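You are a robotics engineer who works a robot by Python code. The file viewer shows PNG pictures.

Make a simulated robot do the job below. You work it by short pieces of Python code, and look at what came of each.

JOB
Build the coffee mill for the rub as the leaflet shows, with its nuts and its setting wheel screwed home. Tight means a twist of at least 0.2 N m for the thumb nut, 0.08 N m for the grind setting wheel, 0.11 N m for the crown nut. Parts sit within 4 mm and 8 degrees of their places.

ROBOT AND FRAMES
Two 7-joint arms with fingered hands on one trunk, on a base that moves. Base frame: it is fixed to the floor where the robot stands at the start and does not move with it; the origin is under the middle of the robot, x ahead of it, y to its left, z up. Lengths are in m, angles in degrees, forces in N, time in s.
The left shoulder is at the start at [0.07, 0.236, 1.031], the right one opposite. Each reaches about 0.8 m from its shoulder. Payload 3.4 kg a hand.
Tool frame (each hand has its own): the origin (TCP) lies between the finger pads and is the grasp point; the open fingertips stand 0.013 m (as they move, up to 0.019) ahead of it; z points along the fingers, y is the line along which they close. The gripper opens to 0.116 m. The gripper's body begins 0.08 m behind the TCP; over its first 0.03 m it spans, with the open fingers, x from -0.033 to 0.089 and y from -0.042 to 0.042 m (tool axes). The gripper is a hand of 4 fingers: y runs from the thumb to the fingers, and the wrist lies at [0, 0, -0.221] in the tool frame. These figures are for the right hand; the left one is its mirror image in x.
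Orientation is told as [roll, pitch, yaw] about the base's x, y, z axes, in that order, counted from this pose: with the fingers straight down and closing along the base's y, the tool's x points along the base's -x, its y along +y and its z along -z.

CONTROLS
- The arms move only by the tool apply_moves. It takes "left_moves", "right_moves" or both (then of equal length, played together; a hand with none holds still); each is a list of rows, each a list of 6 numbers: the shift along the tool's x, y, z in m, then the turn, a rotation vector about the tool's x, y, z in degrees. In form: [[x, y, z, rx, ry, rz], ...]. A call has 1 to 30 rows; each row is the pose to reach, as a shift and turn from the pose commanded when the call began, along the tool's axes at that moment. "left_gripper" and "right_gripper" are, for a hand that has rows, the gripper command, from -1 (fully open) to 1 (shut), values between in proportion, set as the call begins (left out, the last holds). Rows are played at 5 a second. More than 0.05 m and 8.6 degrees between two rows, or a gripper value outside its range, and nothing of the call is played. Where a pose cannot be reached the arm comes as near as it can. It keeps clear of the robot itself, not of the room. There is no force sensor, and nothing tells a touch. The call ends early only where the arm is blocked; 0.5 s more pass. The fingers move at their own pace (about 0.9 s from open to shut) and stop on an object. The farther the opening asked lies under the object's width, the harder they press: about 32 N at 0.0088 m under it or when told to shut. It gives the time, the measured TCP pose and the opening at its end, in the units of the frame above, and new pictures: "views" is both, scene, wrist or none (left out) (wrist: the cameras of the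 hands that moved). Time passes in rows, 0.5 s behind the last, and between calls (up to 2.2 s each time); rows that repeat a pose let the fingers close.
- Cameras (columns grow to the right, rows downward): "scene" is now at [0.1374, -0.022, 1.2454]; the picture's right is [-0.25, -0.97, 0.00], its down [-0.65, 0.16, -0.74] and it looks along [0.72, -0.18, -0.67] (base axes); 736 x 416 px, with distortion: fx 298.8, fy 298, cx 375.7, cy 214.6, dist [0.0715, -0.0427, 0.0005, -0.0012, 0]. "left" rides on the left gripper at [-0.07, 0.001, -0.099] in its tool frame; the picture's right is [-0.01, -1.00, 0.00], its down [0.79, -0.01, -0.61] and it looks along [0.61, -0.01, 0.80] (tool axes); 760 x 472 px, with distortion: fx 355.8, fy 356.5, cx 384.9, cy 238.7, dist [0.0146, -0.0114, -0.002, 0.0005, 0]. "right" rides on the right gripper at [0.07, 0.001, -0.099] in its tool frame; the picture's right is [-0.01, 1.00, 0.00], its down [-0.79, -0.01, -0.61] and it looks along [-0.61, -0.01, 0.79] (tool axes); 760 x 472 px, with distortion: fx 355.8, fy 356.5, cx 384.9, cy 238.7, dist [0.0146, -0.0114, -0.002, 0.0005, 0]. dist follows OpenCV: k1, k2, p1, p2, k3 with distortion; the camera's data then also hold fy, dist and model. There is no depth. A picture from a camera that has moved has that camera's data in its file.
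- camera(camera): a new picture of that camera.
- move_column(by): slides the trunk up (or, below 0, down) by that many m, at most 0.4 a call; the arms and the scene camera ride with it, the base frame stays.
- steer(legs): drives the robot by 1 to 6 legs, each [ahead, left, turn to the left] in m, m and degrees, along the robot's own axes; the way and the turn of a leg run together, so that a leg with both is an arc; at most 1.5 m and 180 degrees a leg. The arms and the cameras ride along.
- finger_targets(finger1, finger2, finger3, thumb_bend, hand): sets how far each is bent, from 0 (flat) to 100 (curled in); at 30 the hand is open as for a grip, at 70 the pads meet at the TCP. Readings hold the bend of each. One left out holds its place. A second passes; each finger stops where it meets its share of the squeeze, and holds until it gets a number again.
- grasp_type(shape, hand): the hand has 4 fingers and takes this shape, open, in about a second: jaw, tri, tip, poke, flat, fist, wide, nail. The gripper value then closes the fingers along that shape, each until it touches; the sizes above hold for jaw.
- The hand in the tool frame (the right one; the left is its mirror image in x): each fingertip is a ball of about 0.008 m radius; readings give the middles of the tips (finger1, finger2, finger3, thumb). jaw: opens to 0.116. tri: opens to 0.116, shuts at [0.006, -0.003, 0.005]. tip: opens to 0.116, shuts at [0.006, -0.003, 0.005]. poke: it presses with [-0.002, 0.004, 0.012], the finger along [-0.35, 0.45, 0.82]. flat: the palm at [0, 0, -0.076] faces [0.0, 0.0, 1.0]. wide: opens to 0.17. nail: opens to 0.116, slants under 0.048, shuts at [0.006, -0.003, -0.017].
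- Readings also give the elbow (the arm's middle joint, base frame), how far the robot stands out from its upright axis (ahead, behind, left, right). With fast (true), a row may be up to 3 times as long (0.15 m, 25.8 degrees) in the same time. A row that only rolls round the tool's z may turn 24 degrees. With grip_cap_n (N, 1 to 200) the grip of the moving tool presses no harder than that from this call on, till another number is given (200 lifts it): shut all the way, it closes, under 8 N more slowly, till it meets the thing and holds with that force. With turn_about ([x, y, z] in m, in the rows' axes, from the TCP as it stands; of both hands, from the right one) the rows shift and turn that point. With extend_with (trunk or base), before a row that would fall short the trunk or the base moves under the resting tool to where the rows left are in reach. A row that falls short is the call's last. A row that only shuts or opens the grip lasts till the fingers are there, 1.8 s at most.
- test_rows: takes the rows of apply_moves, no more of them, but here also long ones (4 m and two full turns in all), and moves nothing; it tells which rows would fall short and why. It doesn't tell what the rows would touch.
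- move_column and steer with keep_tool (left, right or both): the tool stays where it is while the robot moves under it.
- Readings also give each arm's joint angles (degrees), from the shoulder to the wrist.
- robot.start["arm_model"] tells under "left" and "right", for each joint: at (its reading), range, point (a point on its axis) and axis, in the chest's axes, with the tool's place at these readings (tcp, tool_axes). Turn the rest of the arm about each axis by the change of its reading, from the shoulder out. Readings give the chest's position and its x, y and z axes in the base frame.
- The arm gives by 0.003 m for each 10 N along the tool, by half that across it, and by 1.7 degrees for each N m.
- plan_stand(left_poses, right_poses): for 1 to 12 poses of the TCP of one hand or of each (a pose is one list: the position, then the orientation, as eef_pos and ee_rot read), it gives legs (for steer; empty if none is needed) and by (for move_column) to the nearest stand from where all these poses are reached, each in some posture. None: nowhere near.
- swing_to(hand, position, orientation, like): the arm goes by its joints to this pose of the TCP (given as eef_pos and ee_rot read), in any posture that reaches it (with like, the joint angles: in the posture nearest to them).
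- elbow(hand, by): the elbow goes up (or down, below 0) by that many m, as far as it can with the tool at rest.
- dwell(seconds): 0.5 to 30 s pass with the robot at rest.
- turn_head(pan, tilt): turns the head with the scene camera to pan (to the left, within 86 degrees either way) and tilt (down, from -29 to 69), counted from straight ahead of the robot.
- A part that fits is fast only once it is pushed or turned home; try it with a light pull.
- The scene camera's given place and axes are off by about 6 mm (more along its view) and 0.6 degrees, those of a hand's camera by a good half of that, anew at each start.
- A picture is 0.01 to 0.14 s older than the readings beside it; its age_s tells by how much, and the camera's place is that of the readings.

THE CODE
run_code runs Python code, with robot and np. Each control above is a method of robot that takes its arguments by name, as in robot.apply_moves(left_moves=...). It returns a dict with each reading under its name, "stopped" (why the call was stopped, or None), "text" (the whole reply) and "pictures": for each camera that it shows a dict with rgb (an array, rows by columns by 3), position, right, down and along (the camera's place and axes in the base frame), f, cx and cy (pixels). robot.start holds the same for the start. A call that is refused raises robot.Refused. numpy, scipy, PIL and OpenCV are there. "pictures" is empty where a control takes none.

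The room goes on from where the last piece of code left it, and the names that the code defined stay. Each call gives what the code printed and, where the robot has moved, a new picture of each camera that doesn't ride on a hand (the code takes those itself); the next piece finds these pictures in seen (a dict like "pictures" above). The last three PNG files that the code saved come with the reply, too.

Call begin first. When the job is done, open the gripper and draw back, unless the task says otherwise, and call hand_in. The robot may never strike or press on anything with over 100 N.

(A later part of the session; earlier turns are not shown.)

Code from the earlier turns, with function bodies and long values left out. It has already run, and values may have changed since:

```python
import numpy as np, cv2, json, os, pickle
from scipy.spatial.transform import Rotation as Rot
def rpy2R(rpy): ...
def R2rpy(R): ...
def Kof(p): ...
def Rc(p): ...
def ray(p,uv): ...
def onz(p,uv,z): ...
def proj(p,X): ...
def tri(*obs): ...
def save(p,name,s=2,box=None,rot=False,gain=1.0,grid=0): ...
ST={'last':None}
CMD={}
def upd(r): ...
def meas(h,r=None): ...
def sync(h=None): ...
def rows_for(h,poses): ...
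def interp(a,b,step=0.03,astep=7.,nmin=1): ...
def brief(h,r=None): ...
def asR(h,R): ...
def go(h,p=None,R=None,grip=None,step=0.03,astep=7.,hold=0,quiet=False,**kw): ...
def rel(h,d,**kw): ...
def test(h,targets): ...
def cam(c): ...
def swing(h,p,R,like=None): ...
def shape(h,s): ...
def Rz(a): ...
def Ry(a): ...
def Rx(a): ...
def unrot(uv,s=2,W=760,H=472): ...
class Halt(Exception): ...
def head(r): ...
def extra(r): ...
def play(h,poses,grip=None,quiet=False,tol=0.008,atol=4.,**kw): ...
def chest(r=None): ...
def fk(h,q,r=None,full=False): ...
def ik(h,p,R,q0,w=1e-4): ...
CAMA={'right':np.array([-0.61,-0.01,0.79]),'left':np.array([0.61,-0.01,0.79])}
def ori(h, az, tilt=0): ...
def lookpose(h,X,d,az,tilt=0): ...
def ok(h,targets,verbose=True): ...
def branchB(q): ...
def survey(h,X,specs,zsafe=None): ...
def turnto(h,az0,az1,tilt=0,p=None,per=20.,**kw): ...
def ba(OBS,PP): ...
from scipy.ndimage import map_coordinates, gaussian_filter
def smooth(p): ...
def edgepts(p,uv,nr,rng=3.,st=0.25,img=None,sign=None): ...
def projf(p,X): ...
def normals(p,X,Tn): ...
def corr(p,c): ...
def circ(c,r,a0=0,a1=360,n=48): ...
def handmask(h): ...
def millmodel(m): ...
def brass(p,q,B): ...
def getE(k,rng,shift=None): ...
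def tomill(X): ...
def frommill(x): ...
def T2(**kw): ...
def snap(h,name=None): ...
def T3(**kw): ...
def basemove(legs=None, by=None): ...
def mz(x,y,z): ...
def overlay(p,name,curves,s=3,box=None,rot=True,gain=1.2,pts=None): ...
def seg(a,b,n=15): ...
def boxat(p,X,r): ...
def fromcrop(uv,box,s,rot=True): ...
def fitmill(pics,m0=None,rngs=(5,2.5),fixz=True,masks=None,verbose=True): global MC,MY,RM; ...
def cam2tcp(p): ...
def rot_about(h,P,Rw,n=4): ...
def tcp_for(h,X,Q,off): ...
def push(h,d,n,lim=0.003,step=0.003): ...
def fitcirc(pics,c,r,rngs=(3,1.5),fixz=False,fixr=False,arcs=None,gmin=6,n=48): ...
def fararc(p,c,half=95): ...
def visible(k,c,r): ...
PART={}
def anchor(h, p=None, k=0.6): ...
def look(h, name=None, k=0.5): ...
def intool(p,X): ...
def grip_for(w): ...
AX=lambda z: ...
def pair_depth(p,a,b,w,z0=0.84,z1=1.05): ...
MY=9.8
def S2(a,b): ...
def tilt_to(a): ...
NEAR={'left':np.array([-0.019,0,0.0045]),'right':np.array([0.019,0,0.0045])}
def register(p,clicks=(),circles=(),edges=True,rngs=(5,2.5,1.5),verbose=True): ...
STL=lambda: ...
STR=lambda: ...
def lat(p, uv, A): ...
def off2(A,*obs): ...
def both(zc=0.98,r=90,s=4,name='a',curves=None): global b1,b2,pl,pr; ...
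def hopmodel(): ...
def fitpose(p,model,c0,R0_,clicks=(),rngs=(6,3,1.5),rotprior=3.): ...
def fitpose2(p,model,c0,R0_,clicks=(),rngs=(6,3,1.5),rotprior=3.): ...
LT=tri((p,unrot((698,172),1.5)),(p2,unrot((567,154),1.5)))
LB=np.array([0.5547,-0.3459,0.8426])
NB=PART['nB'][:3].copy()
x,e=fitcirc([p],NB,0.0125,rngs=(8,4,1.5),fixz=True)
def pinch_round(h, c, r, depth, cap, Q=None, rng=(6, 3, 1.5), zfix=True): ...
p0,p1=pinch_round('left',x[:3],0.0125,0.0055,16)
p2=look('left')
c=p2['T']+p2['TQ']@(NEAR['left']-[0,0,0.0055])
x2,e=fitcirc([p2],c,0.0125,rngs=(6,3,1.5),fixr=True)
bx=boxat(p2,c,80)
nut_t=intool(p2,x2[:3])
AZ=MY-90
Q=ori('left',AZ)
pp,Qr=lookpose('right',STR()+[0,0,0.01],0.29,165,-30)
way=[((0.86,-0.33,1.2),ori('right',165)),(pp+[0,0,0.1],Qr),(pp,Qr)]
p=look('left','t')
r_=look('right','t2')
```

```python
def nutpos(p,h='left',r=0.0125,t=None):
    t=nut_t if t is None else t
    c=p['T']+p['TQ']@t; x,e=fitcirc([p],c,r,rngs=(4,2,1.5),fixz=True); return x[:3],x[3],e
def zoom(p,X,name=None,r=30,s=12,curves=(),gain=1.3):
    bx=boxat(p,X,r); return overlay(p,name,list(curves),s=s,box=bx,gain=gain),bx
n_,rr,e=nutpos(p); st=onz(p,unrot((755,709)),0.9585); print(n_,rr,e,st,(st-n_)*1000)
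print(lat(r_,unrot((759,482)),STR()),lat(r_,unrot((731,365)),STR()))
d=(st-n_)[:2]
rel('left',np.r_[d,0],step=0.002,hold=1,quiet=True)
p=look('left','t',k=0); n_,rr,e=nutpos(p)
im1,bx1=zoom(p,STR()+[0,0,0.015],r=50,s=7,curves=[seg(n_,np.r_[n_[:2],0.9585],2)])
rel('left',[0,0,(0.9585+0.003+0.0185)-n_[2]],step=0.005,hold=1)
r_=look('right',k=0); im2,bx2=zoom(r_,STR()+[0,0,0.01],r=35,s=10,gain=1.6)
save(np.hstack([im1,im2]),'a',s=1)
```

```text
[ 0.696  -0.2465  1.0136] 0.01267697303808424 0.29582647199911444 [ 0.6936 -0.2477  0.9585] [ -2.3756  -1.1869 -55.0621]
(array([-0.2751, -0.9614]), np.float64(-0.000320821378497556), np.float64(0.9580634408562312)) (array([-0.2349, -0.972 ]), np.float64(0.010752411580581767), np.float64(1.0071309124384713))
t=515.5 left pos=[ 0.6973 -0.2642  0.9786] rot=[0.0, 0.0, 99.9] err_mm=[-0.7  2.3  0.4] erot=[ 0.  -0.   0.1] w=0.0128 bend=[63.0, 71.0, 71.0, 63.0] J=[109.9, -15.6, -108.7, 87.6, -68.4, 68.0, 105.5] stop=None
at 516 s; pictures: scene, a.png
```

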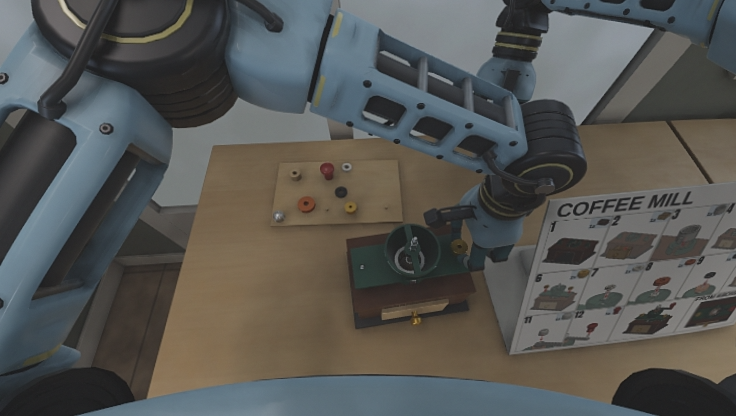

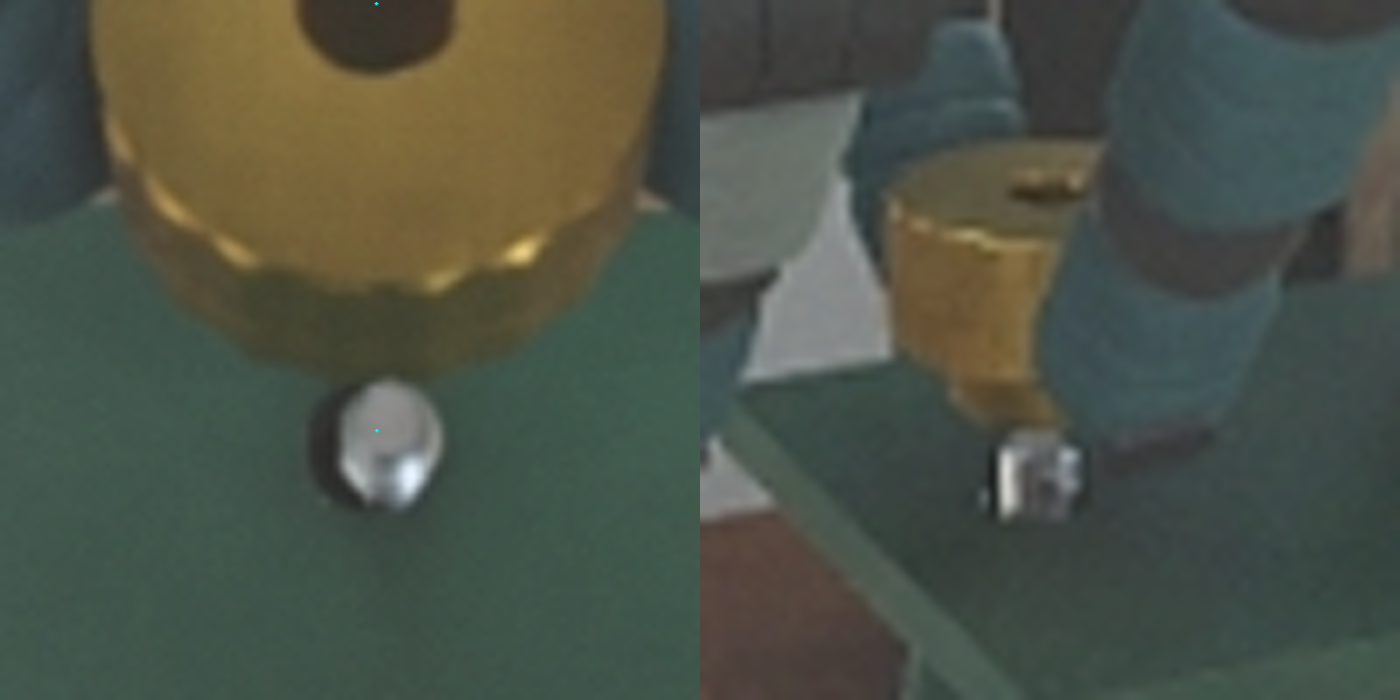

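```python
def spin(h,t,deg,dz=0.,per=8.,quiet=True,hold=0,**kw):
    # turn about the vertical through the tool-frame point t (deg>0: anticlockwise from above), sinking by dz
    p0,Q0=CMD[h]; P=p0+Q0@t; n=int(np.ceil(abs(deg)/per)); ps=[]
    for i in range(1,n+1):
        R=Rz(deg*i/n); ps.append((P+R@(p0-P)+[0,0,dz*i/n],R@Q0))
    return play(h,ps+[ps[-1]]*hold,quiet=quiet,**kw)
def azof(h): 
    a=CMD[h][1]@CAMA[h]; return np.degrees(np.arctan2(a[1],a[0]))
rel('left',[-0.0008,-0.0008,0],hold=1,quiet=True)
print(ok('left',rot_about('left',CMD['left'][0]+CMD['left'][1]@nut_t,Rz(38),5)))
spin('left',nut_t,38,quiet=False,hold=1)
r_=look('right',k=0); im1,_=zoom(r_,STR()+[0,0,0.01],r=35,s=10,gain=1.6)
push('left',[0,0,-0.006],4,lim=0.002,step=0.001)
r_=look('right',k=0); im2,bx2=zoom(r_,STR()+[0,0,0.01],r=35,s=10,gain=1.6)
save(np.hstack([im1,im2]),'a',s=1); p=look('left',k=0); save(np.hstack([overlay(r_,None,[],s=1,gain=1.4),overlay(p,None,[],s=1)]),'b',s=1)
```

```text
True
t=517.6 left pos=[ 0.7084 -0.2607  0.978 ] rot=[0.3, -0.2, 137.5] err_mm=[ 0.8 -0.4 -0.2] erot=[-0.1  0.3 -0.3] w=0.0128 bend=[63.0, 71.0, 71.0, 63.0] J=[113.2, -15.7, -111.9, 87.2, -63.7, 65.0, 139.9] stop=None
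lag mm [0.2, 1.4, -0.1, -1.7]
t=520.0 left pos=[ 0.7083 -0.2592  0.9739] rot=[0.2, -0.2, 137.4] err_mm=[0.7 1.1 1.7] erot=[-0.   0.3 -0.4] w=0.0136 bend=[64.0, 71.0, 71.0, 63.0] J=[112.7, -16.1, -112.3, 87.0, -64.0, 64.5, 140.0] stop=None
at 520 s; pictures: scene, a.png, b.png
```

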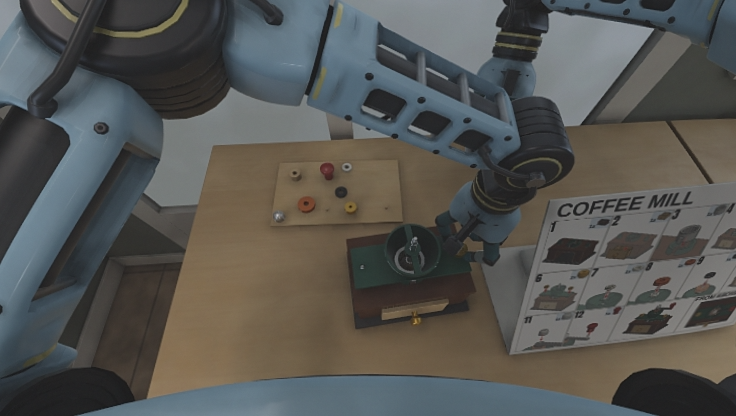

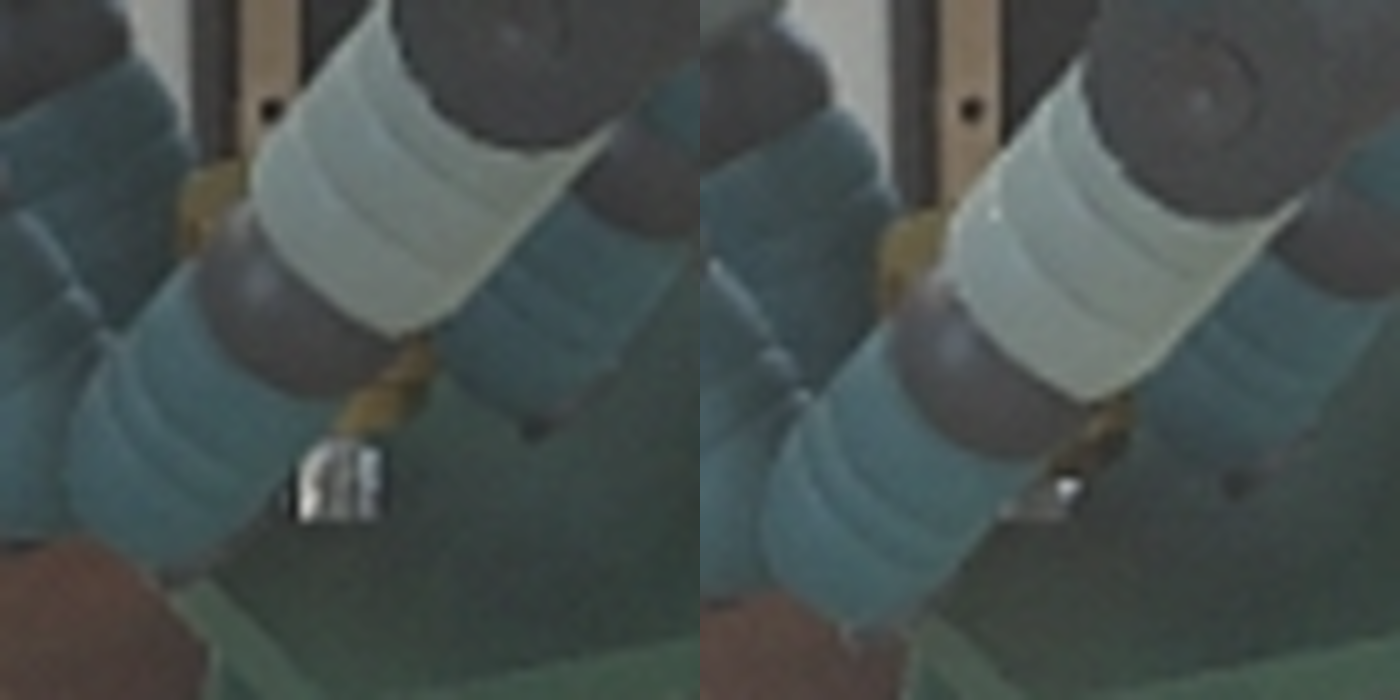

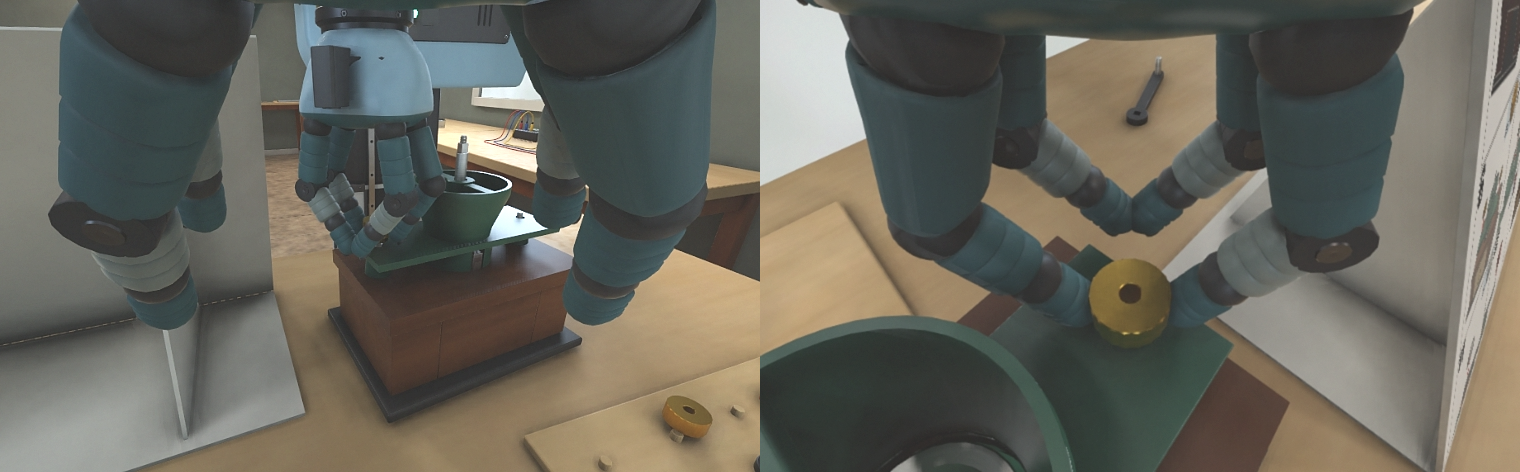

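```python
spin('left',nut_t,-76,dz=-0.0003,quiet=False,hold=1)
r_=look('right',k=0); im2,bx2=zoom(r_,STR()+[0,0,0.01],r=35,s=10,gain=1.6)
p=look('left',k=0); n_,rr,e=nutpos(p); print(n_,rr,e,intool(p,n_)-nut_t)
im1,_=zoom(p,n_,r=70,s=5)
save(np.hstack([im1,im2]),'a',s=1); save(np.hstack([overlay(r_,None,[],s=1,gain=1.4),overlay(p,None,[],s=1)]),'b',s=1)
```

```text
t=522.7 left pos=[ 0.684  -0.2654  0.9726] rot=[0.2, 0.1, 61.7] err_mm=[-0.8  0.9  0.7] erot=[ 0.   0.2 -0.1] w=0.0137 bend=[63.0, 71.0, 71.0, 63.0] J=[106.4, -15.3, -106.6, 89.2, -72.8, 70.0, 70.7] stop=None
[ 0.6929 -0.2492  0.9737] 0.012758960946918599 0.3275887199632237 [ 0.0002 -0.0007 -0.    ]
at 523 s; pictures: scene, a.png, b.png
```

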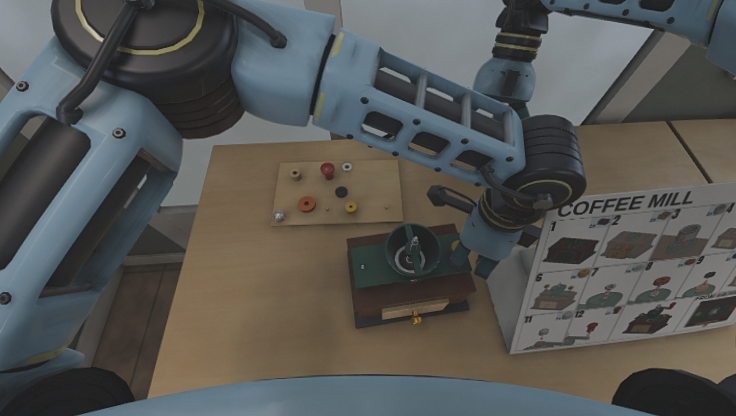

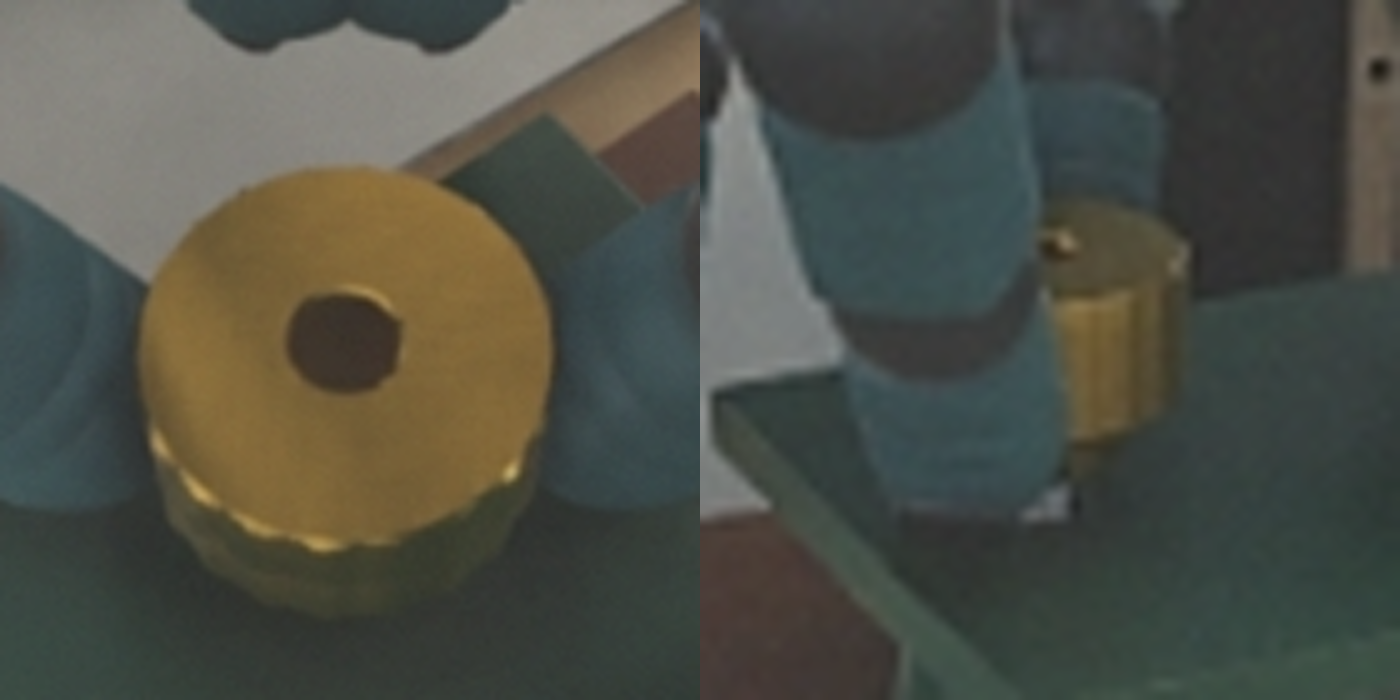

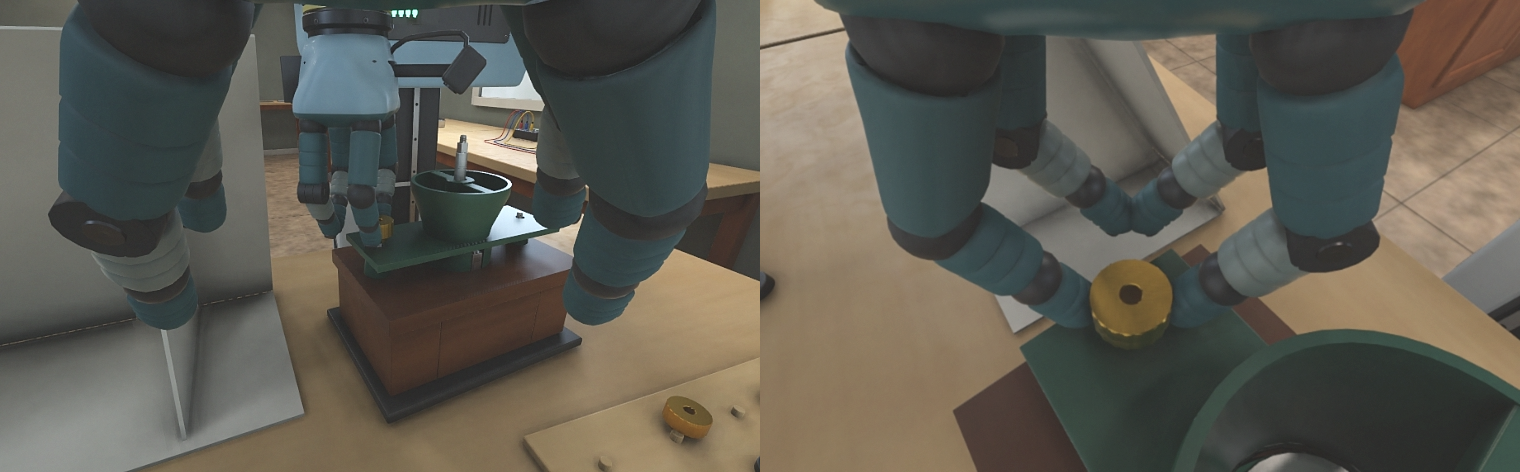

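```python
r0=r_
rel('left',[0,0,0.0035],step=0.001,hold=2)
r_=look('right',k=0); im2,_=zoom(r_,STR()+[0,0,0.01],r=35,s=10,gain=1.6); im1=overlay(r0,None,[],s=10,box=_,gain=1.6)
save(np.hstack([im1,im2]),'a',s=1)
rel('left',[0,0,-0.0035],step=0.001,hold=1)
```

```text
t=524.0 left pos=[ 0.6848 -0.265   0.9746] rot=[0.2, 0.3, 61.7] err_mm=[ 0.   1.3 -0.8] erot=[-0.2  0.3 -0.1] w=0.0137 bend=[64.0, 71.0, 71.0, 63.0] J=[106.6, -14.8, -106.4, 90.0, -72.9, 69.8, 71.0] stop=None
t=525.1 left pos=[ 0.6848 -0.2652  0.9741] rot=[0.2, 0.2, 61.8] err_mm=[0.  1.1 2.2] erot=[-0.1  0.3 -0. ] w=0.0137 bend=[64.0, 71.0, 71.0, 63.0] J=[106.5, -15.1, -106.5, 89.6, -72.9, 69.9, 71.0] stop=None
at 525 s; pictures: scene, a.png
```

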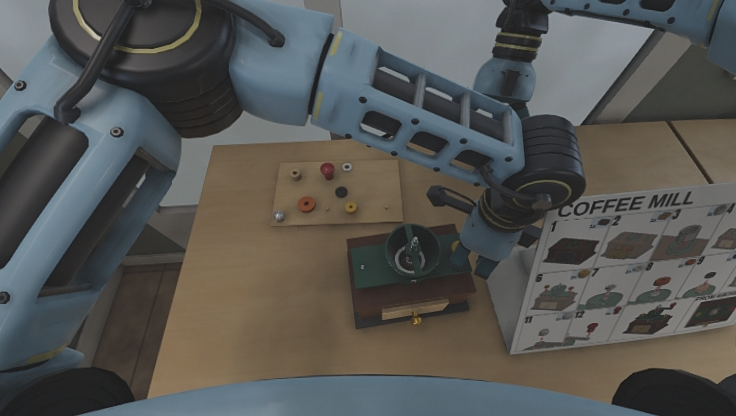

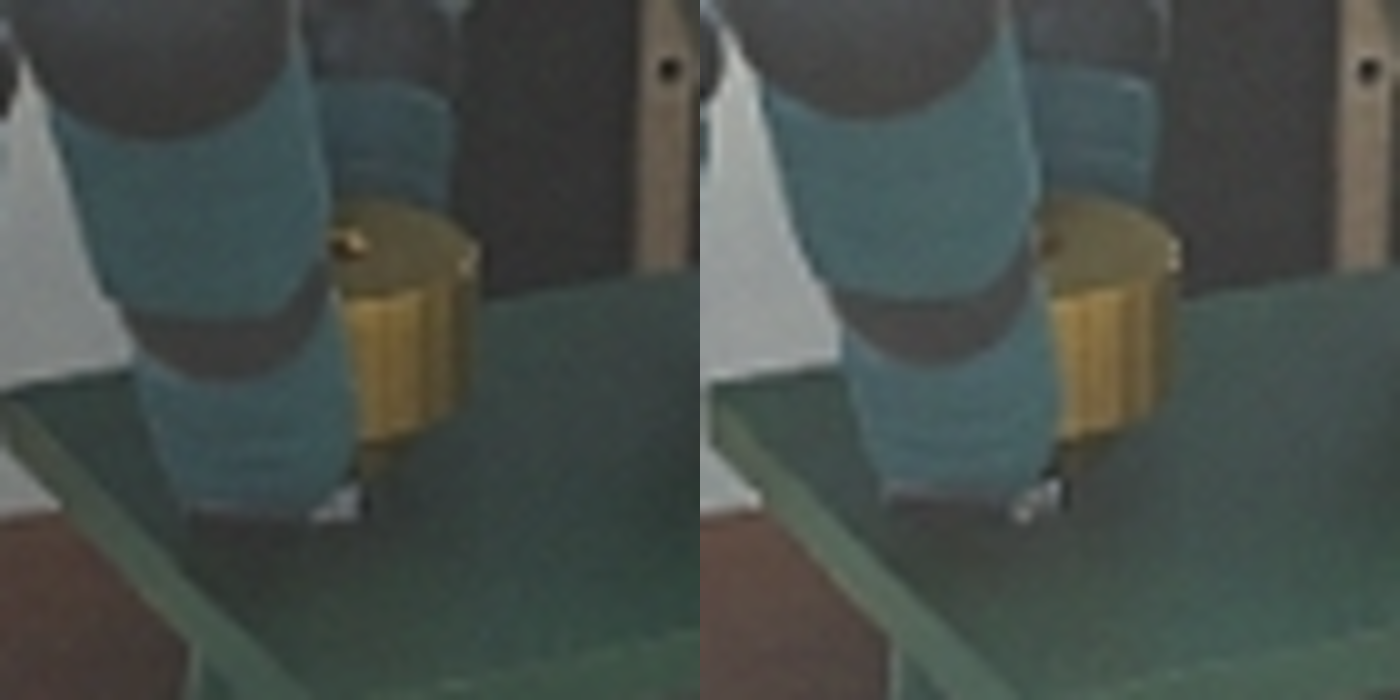

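```python
def nutinfo(A_,tag=''):
    p=look('left',k=0); c=p['T']+p['TQ']@nut_t
    x,e=fitcirc([p],c,0.0127,rngs=(5,2.5,1.5),fixr=True)
    r_=look('right',k=0); im,bx=zoom(r_,A_+[0,0,0.01],r=25,s=8,gain=1.6)
    print(tag,'nut in tool',((intool(p,x[:3])-nut_t)*1000).round(1),'cmd z',round(CMD['left'][0][2],4),'meas',meas('left')[0][2].round(4),round(e,2))
    return im,zoom(p,c,r=50,s=4)[0],x
def stroke(A_,deg=76,cap=16,pre=0.001,pitch=0.0015,w=0.030):
    spin('left',nut_t,deg,hold=1)
    go('left',grip=1,hold=2,grip_cap_n=cap,quiet=True)
    spin('left',nut_t,-deg,dz=-pre-pitch*deg/360,hold=1)
    r=ST['last']; e=Rot.from_matrix(meas('left')[1]@CMD['left'][1].T).as_rotvec(degrees=True)
    print('end err',((meas('left')[0]-CMD['left'][0])*1000).round(1),e.round(2),r['left_bend'])
    rel('left',[0,0,pre],quiet=True)
    go('left',grip=grip_for(w),hold=2,quiet=True)
rel('left',[0,0,0.0012],quiet=True)
go('left',grip=grip_for(0.030),hold=2)
ims=[nutinfo(STR())]
for i in range(3):
    stroke(STR()); ims.append(nutinfo(STR(),i))
save(np.vstack([np.hstack([a[0] for a in ims]),np.hstack([a[1] for a in ims])]),'a',s=1)
```

```text
t=526.8 left pos=[ 0.6846 -0.2663  0.9735] rot=[0.2, 0.2, 61.8] err_mm=[-0.2  0.   0.4] erot=[-0.1  0.3 -0. ] w=0.0304 bend=[60.0, 60.0, 60.0, 60.0] J=[106.5, -14.9, -106.5, 89.8, -72.9, 69.8, 71.0] stop=None
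 nut in tool [-1.1 -0.4 -0.4] cmd z 0.9731 meas 0.9735 0.34
end err [0.9 0.2 1.2] [ 0.05  0.31 -0.2 ] [63.0, 72.0, 72.0, 63.0]
0 nut in tool [-1.4  0.1 -0.6] cmd z 0.9728 meas 0.9731 0.36
end err [1.4 2.2 0.1] [ 0.23  0.22 -0.4 ] [63.0, 72.0, 71.0, 63.0]
1 nut in tool [-1.2 -0.4 -1.3] cmd z 0.9725 meas 0.9716 0.34
end err [-1.   1.7 -0.2] [-0.03  0.36 -0.3 ] [63.0, 71.0, 72.0, 62.0]
2 nut in tool [-1.5  0.1 -1.1] cmd z 0.9722 meas 0.9716 0.3
at 553 s; pictures: scene, a.png
```

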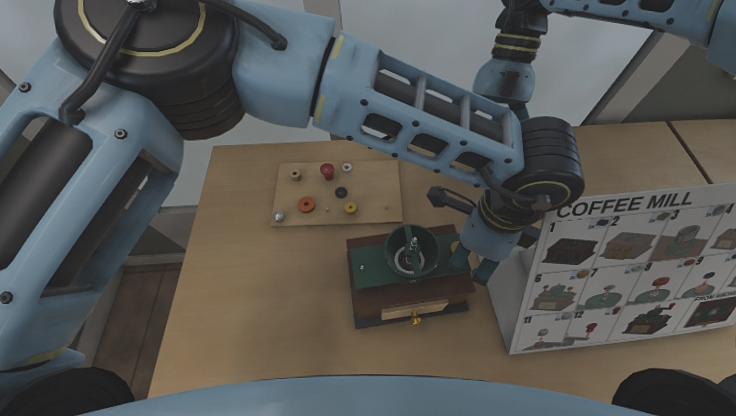

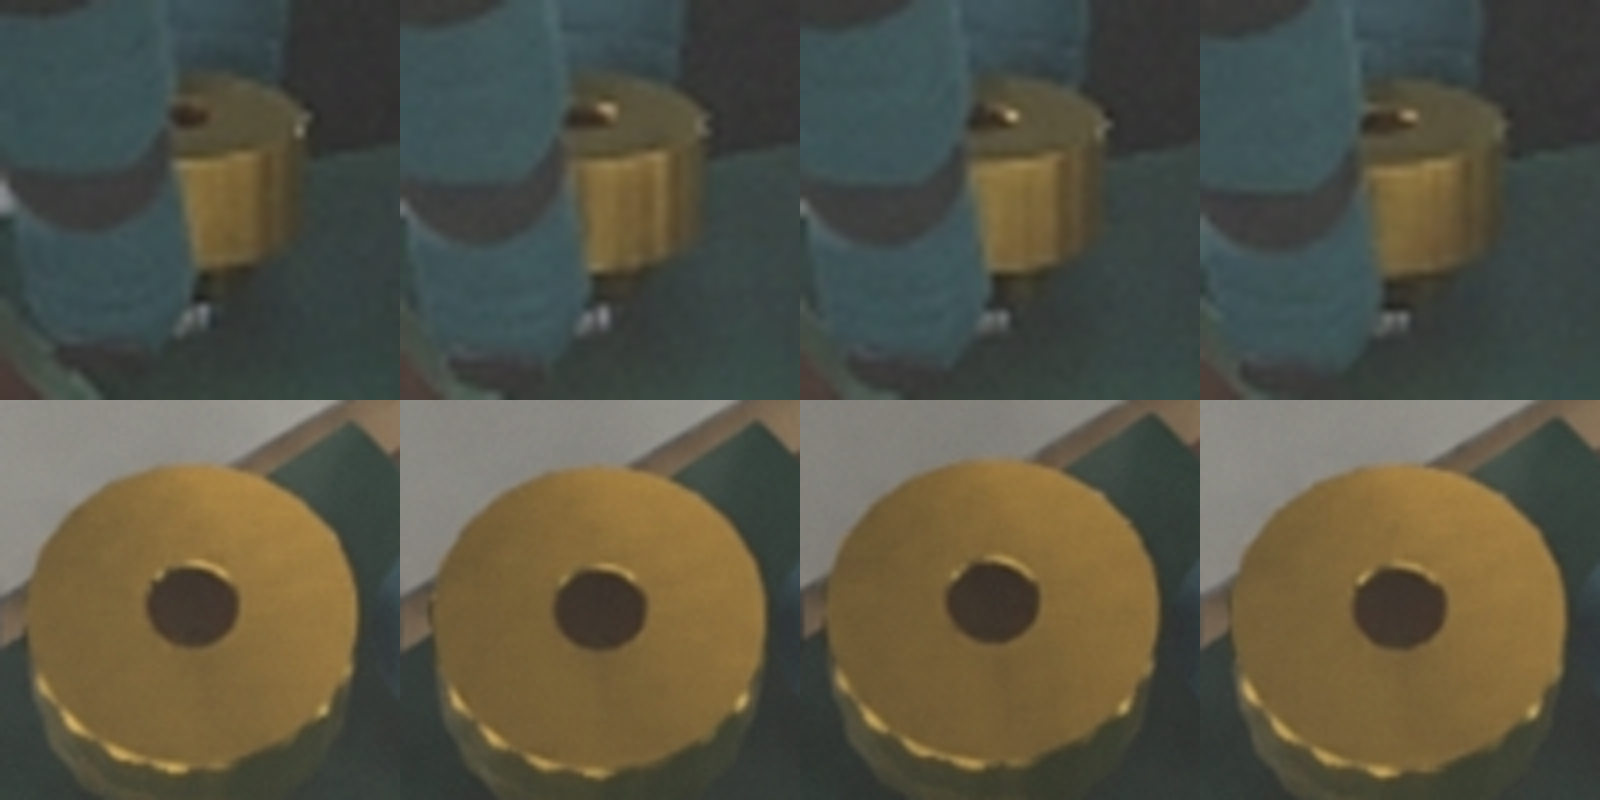

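```python
def yawerr(h):
    p=snap(h); Qc=cam2tcp(p)[1]
    a=Rot.from_matrix(Qc@CMD[h][1].T).as_rotvec(degrees=True)[2]; b=Rot.from_matrix(meas(h)[1]@CMD[h][1].T).as_rotvec(degrees=True)[2]
    return 0.75*a+0.25*b,p
def stroke(A_,deg=76,cap=16,pre=0.0007,pitch=0.0013,w=0.030,t=None):
    t=nut_t if t is None else t
    spin('left',t,deg,hold=1)
    go('left',grip=1,hold=2,grip_cap_n=cap,quiet=True); pa=snap('left')
    spin('left',t,-deg,dz=-pre-pitch*deg/360,hold=1)
    y1,pb=yawerr('left'); j1=ST['last']['left_joint angles'][6]; e=(meas('left')[0]-CMD['left'][0])*1000; b=ST['last']['left_bend']
    go('left',grip=grip_for(w),hold=2,quiet=True)
    y0,_=yawerr('left'); j0=ST['last']['left_joint angles'][6]
    rel('left',[0,0,pre],quiet=True)
    print(f'twist {y1-y0:.2f} deg = {(y1-y0)/1.7:.2f} Nm (held {y1:.2f} free {y0:.2f}) j7 {j1-j0:.1f}',e.round(1),b)
    return y1-y0,pa,pb
rel('left',CMD['left'][1]@[-0.0006,0,0],quiet=True)
ims=[];SS=[]
for i in range(8):
    tw,pa,pb=stroke(STR()); SS.append((pa,pb)); ims.append(nutinfo(STR(),i))
    if tw>0.17: break
save(np.vstack([np.hstack([a[0] for a in ims]),np.hstack([a[1] for a in ims])]),'a',s=0.6)
```

```text
twist -0.20 deg = -0.12 Nm (held -0.30 free -0.10) j7 -0.1 [ 1.   1.  -1.1] [63.0, 72.0, 71.0, 63.0]
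0 nut in tool [-0.8  0.6 -2.2] cmd z 0.9719 meas 0.9707 0.31
twist -0.15 deg = -0.09 Nm (held -0.17 free -0.01) j7 -0.2 [0.  0.4 0.9] [63.0, 72.0, 72.0, 63.0]
1 nut in tool [-0.7 -0.4 -2.5] cmd z 0.9716 meas 0.9699 0.29
twist -0.09 deg = -0.05 Nm (held 0.02 free 0.11) j7 -0.1 [0.8 1.6 0.5] [63.0, 71.0, 72.0, 63.0]
2 nut in tool [-1.3 -0.5 -1.9] cmd z 0.9714 meas 0.9712 0.38
twist -0.14 deg = -0.08 Nm (held -0.32 free -0.19) j7 -0.1 [ 0.3  1.5 -0.9] [63.0, 71.0, 72.0, 63.0]
3 nut in tool [-1.2  0.  -1.9] cmd z 0.9711 meas 0.9709 0.41
twist 0.05 deg = 0.03 Nm (held 0.16 free 0.11) j7 0.1 [-0.1  0.3  0.6] [64.0, 71.0, 72.0, 62.0]
4 nut in tool [-0.6 -0.7 -1.9] cmd z 0.9708 meas 0.9699 0.28
twist -0.37 deg = -0.22 Nm (held -0.37 free -0.01) j7 -0.2 [1.3 0.3 0.4] [62.0, 72.0, 71.0, 64.0]
5 nut in tool [ 0.3 -0.8 -1.3] cmd z 0.9705 meas 0.9701 0.26
twist 0.04 deg = 0.03 Nm (held 0.15 free 0.11) j7 0.1 [-0.6  1.8  1.2] [63.0, 72.0, 71.0, 62.0]
6 nut in tool [ 0.1 -0.  -2.9] cmd z 0.9703 meas 0.9694 0.26
twist -0.04 deg = -0.02 Nm (held -0.25 free -0.21) j7 0.0 [-0.9  1.  -0.2] [63.0, 72.0, 71.0, 62.0]
7 nut in tool [ 0.1  0.4 -1.9] cmd z 0.97 meas 0.9693 0.25
at 622 s; pictures: scene, a.png
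```

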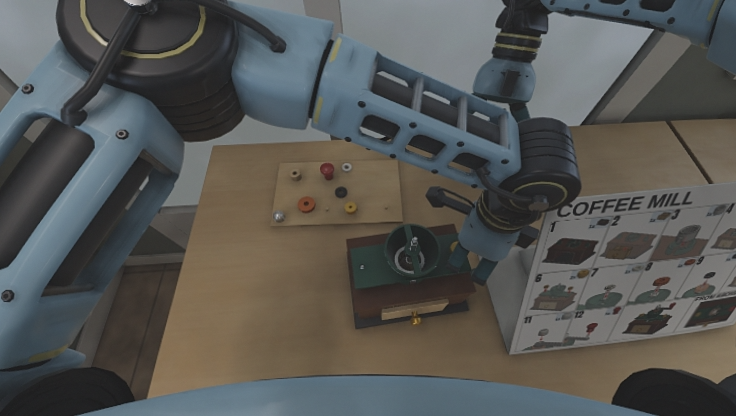

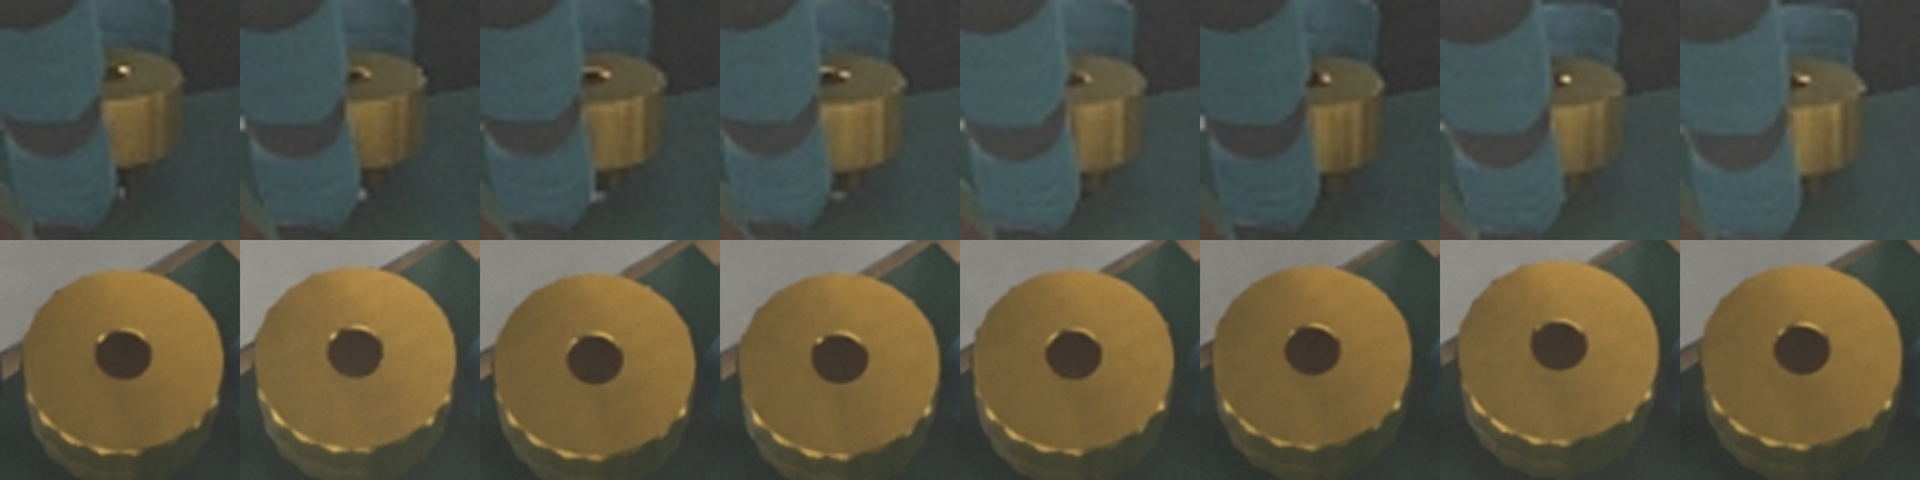

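```python
rel('left',[0,0,0.0012],quiet=True)
ims=[];SS=[]
for i in range(7):
    tw,pa,pb=stroke(STR(),pitch=0.001); SS.append((pa,pb)); ims.append(nutinfo(STR(),i))
    if tw>0.2: break
save(np.vstack([np.hstack([a[0] for a in ims]),np.hstack([a[1] for a in ims])]),'a',s=0.65)
```

```text
twist -0.15 deg = -0.09 Nm (held -0.14 free 0.01) j7 -0.2 [ 0.1  0.4 -1.3] [62.0, 72.0, 71.0, 64.0]
0 nut in tool [-0.7  0.4 -1.7] cmd z 0.971 meas 0.9697 0.36
twist -0.18 deg = -0.10 Nm (held -0.12 free 0.06) j7 -0.2 [-0.1  0.5 -0.2] [63.0, 72.0, 71.0, 63.0]
1 nut in tool [-0.4 -0.6 -0.7] cmd z 0.9708 meas 0.9697 0.34
twist -0.19 deg = -0.11 Nm (held -0.13 free 0.06) j7 -0.2 [-0.2  0.7 -0.2] [63.0, 71.0, 72.0, 63.0]
2 nut in tool [-1.2 -0.5 -1.7] cmd z 0.9706 meas 0.9702 0.23
twist -0.17 deg = -0.10 Nm (held -0.16 free 0.02) j7 -0.2 [ 0.6 -0.4 -0.4] [62.0, 72.0, 71.0, 64.0]
3 nut in tool [-0.4 -0.2 -1.1] cmd z 0.9704 meas 0.9697 0.35
twist -0.11 deg = -0.07 Nm (held -0.13 free -0.02) j7 0.0 [ 0.8  0.8 -1.2] [63.0, 71.0, 72.0, 63.0]
4 nut in tool [-0.4  0.  -1.5] cmd z 0.9701 meas 0.9677 0.31
twist -0.25 deg = -0.15 Nm (held -0.24 free 0.01) j7 -0.2 [ 0.1  1.3 -0.4] [63.0, 72.0, 71.0, 63.0]
5 nut in tool [-1.1  0.3 -1.5] cmd z 0.9699 meas 0.9684 0.35
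twist 0.02 deg = 0.01 Nm (held -0.05 free -0.08) j7 0.0 [-0.4  2.2  0.6] [63.0, 72.0, 71.0, 63.0]
6 nut in tool [-1.2 -0.5 -1.4] cmd z 0.9697 meas 0.9685 0.28
at 682 s; pictures: scene, a.png
```

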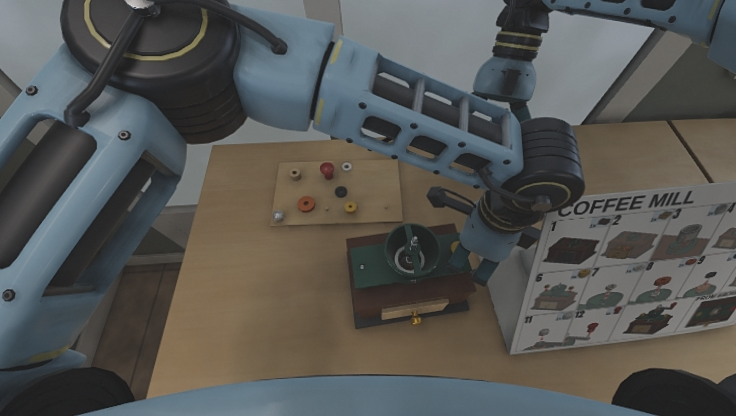

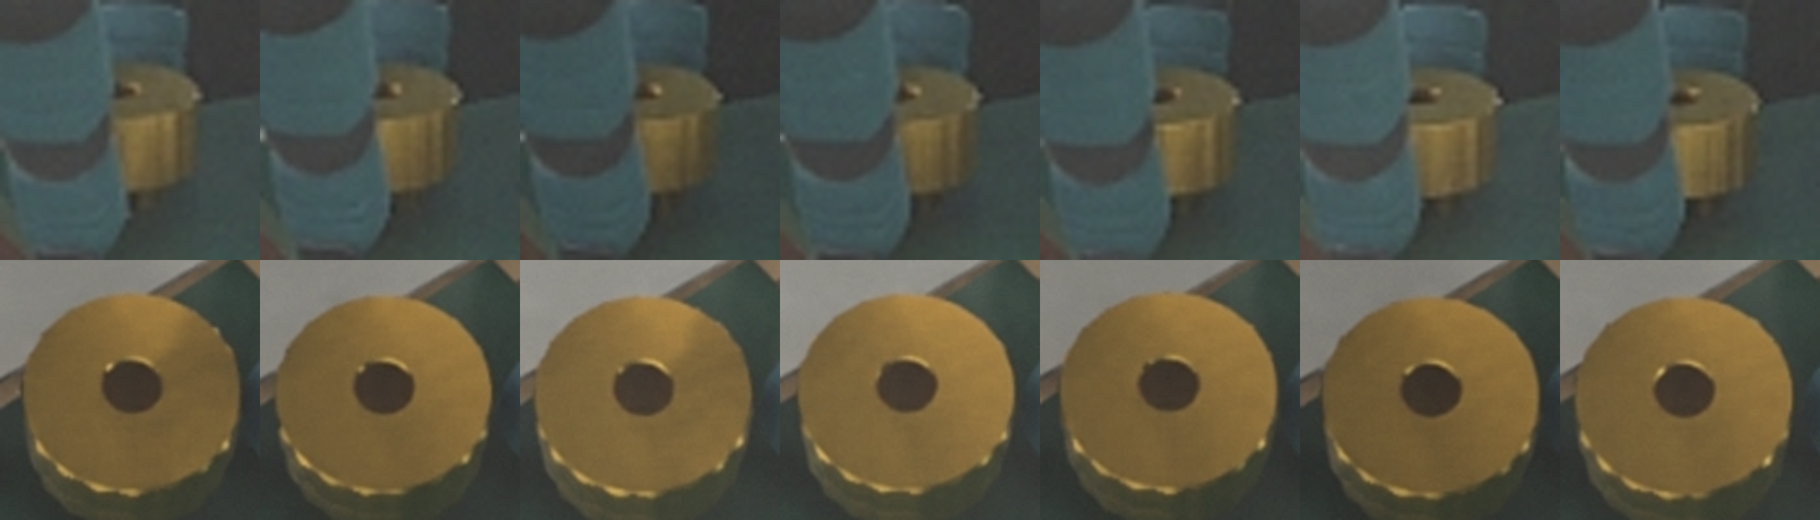

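```python
spin('left',nut_t,30,hold=1)
def avgpic(h,n=6):
    ps=[look(h,k=0) for _ in range(n)]; p=dict(ps[0]); p['rgb']=np.mean([q['rgb'] for q in ps],0).astype(np.uint8); p.pop('_s',None); return p
r_=avgpic('right'); im1,bx=zoom(r_,STR()+[0,0,0.005],r=25,s=14,gain=2.2)
spin('left',nut_t,-30,hold=1)
r_=avgpic('right'); im2,bx=zoom(r_,STR()+[0,0,0.005],r=25,s=14,gain=2.2)
save(np.hstack([im1,im2]),'a',s=1)
```

```text
at 685 s; pictures: scene, a.png
```

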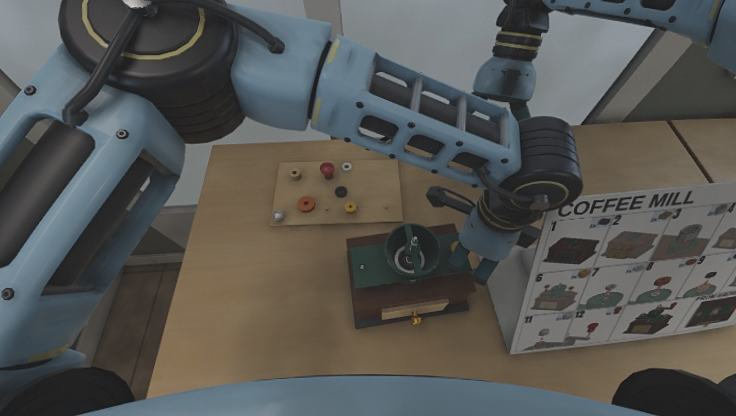

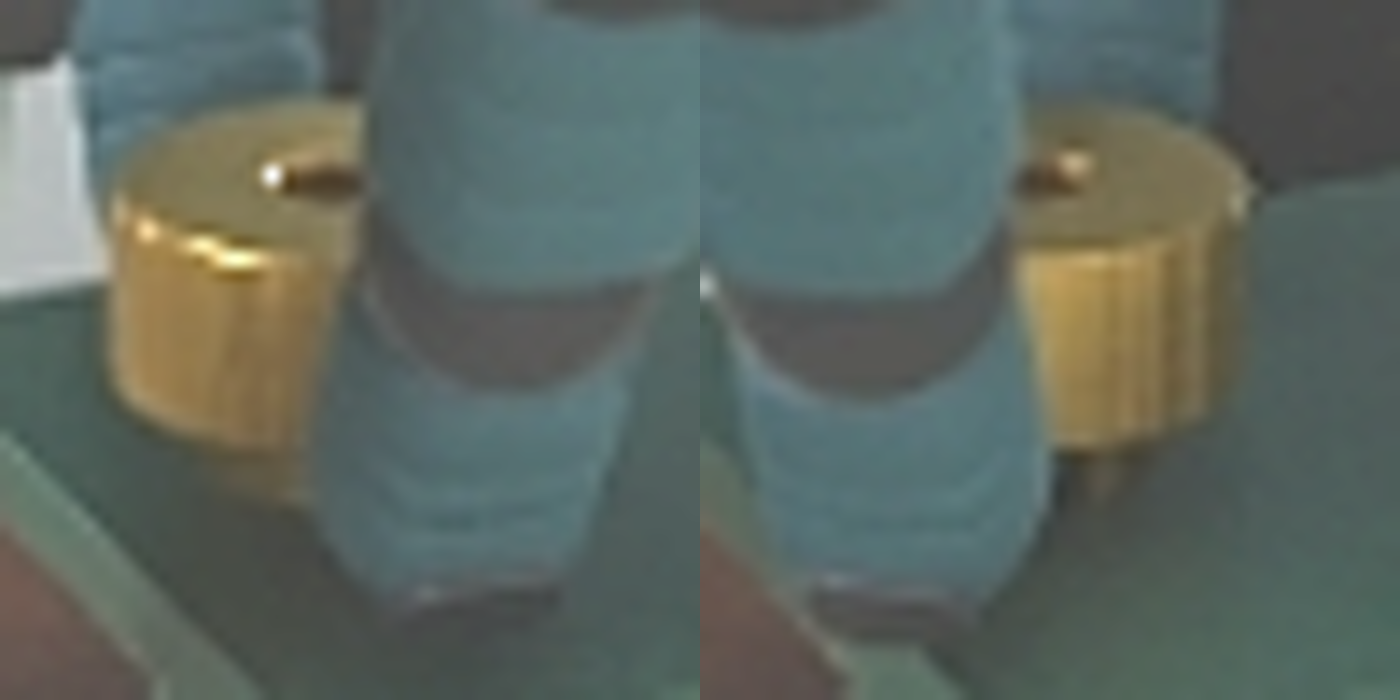

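```python
def rectify(p,c,r,N=161):
    g=np.linspace(-r,r,N); XX,YY=np.meshgrid(g,-g); X=np.c_[XX.ravel()+c[0],YY.ravel()+c[1],np.full(N*N,c[2])]
    uv=projf(p,X).reshape(N,N,2).astype(np.float32)
    return cv2.remap(p['rgb'].astype(np.float32),uv[...,0],uv[...,1],cv2.INTER_CUBIC),np.hypot(XX,YY)
def topface(p,t=None,r=0.0127):
    t=nut_t if t is None else t
    if 'T' not in p: p=dict(p); p['T'],p['TQ']=cam2tcp(p)
    x,e=fitcirc([p],p['T']+p['TQ']@t,r,rngs=(5,2.5,1.5),fixr=True)
    im,R=rectify(p,x[:3],r*1.1); g=im.sum(-1); m=((R>0.0045)&(R<r*0.9)).astype(np.float32)
    hp=(g-gaussian_filter(g*m,7)/np.maximum(gaussian_filter(m,7),1e-3))*m
    return im,hp
rows=[]
for j in (0,1):
    rows.append(np.hstack([np.clip(128+12*gaussian_filter(topface(s[j])[1],0.8),0,255) for s in SS]))
pa_=avgpic('left',12)
rows.append(np.hstack([np.clip(128+12*gaussian_filter(topface(pa_)[1],0.8),0,255)]*len(SS)))
save(np.dstack([np.vstack(rows)]*3).astype(np.uint8),'a',s=1.5)
```

```text
at 685 s; pictures: a.png
```

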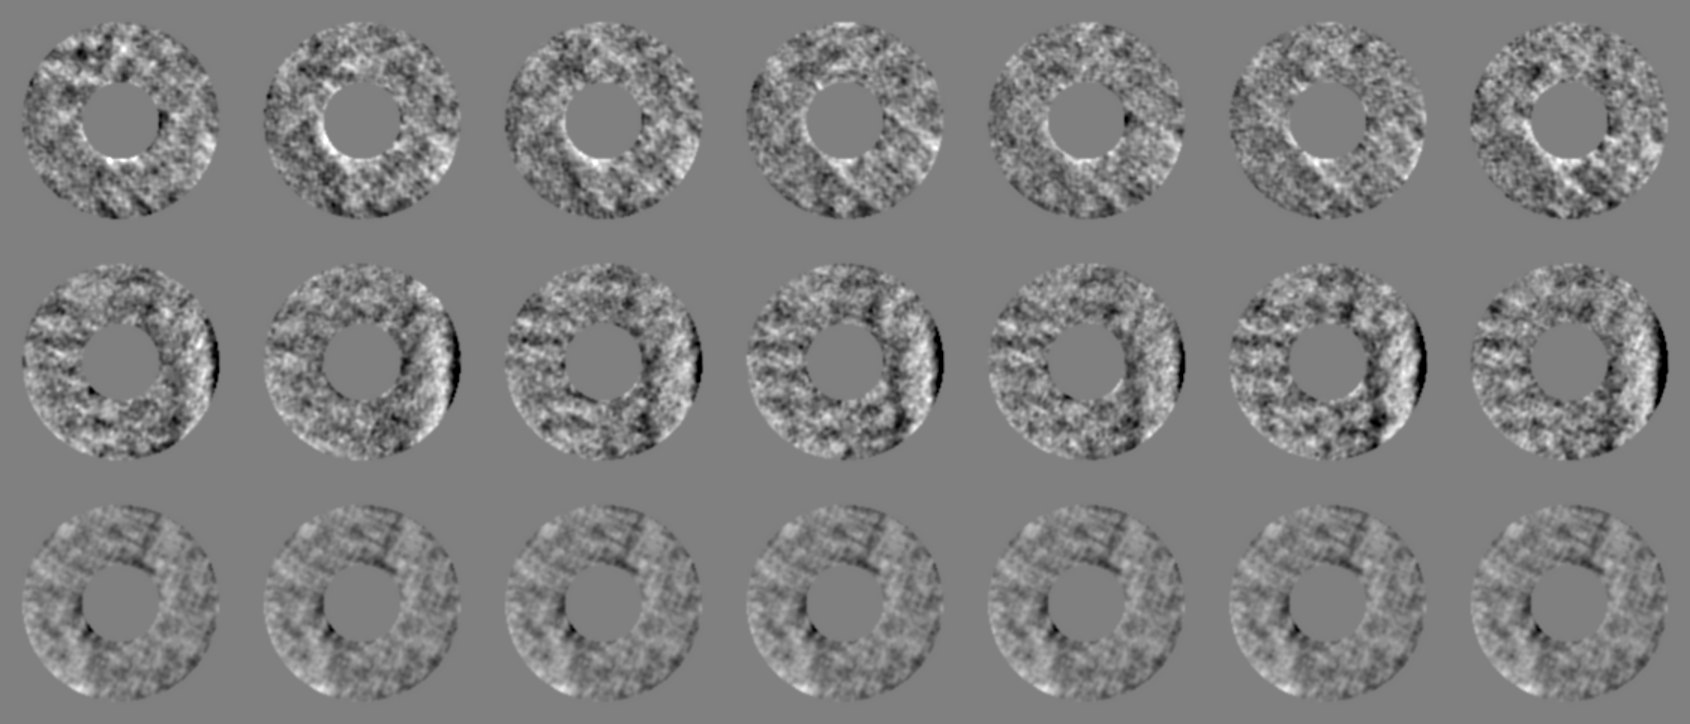

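```python
def outline(p,t=None,r=0.0127):
    t=nut_t if t is None else t
    x,e=fitcirc([p],p['T']+p['TQ']@t,r,rngs=(5,2.5,1.5),fixr=True)
    X,Tn=circ(x[:3],r,n=360); uv,nr=normals(p,X,Tn); e,g,good=edgepts(p,uv,nr,2.5)
    d=((e-uv)*nr).sum(1); return d,good&(g>6),x
p=avgpic('left',6); d,g,x=outline(p)
a=np.radians(np.arange(360)); far=np.cos(a-np.radians(azof('left')))>-0.1
print([(k,round(abs(np.sum((d*np.exp(-1j*k*a))[g&far]))/(g&far).sum(),3)) for k in range(10,30)])
ims=[]
for i in range(6):
    tw,pa,pb=stroke(STR(),pitch=0.0004); r_=avgpic('right',4); p=avgpic('left',4)
    ims.append((zoom(r_,STR()+[0,0,0.008],r=22,s=7,gain=2)[0],zoom(p,p['T']+p['TQ']@nut_t,r=51,s=3)[0][:,:306]))
    if tw>0.2: break
save(np.vstack([np.hstack([a[0][:,:306] for a in ims]),np.hstack([a[1] for a in ims])]),'a',s=0.9)
```

```text
[(10, np.float64(0.047)), (11, np.float64(0.007)), (12, np.float64(0.073)), (13, np.float64(0.04)), (14, np.float64(0.024)), (15, np.float64(0.037)), (16, np.float64(0.072)), (17, np.float64(0.026)), (18, np.float64(0.018)), (19, np.float64(0.053)), (20, np.float64(0.107)), (21, np.float64(0.067)), (22, np.float64(0.04)), (23, np.float64(0.052)), (24, np.float64(0.065)), (25, np.float64(0.046)), (26, np.float64(0.029)), (27, np.float64(0.03)), (28, np.float64(0.064)), (29, np.float64(0.044))]
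twist 0.04 deg = 0.02 Nm (held 0.03 free -0.01) j7 0.1 [ 0.   2.1 -1.4] [63.0, 72.0, 71.0, 62.0]
twist 0.35 deg = 0.20 Nm (held 0.16 free -0.19) j7 0.1 [-0.1  0.9 -0.6] [63.0, 73.0, 70.0, 62.0]
at 704 s; pictures: scene, a.png
```

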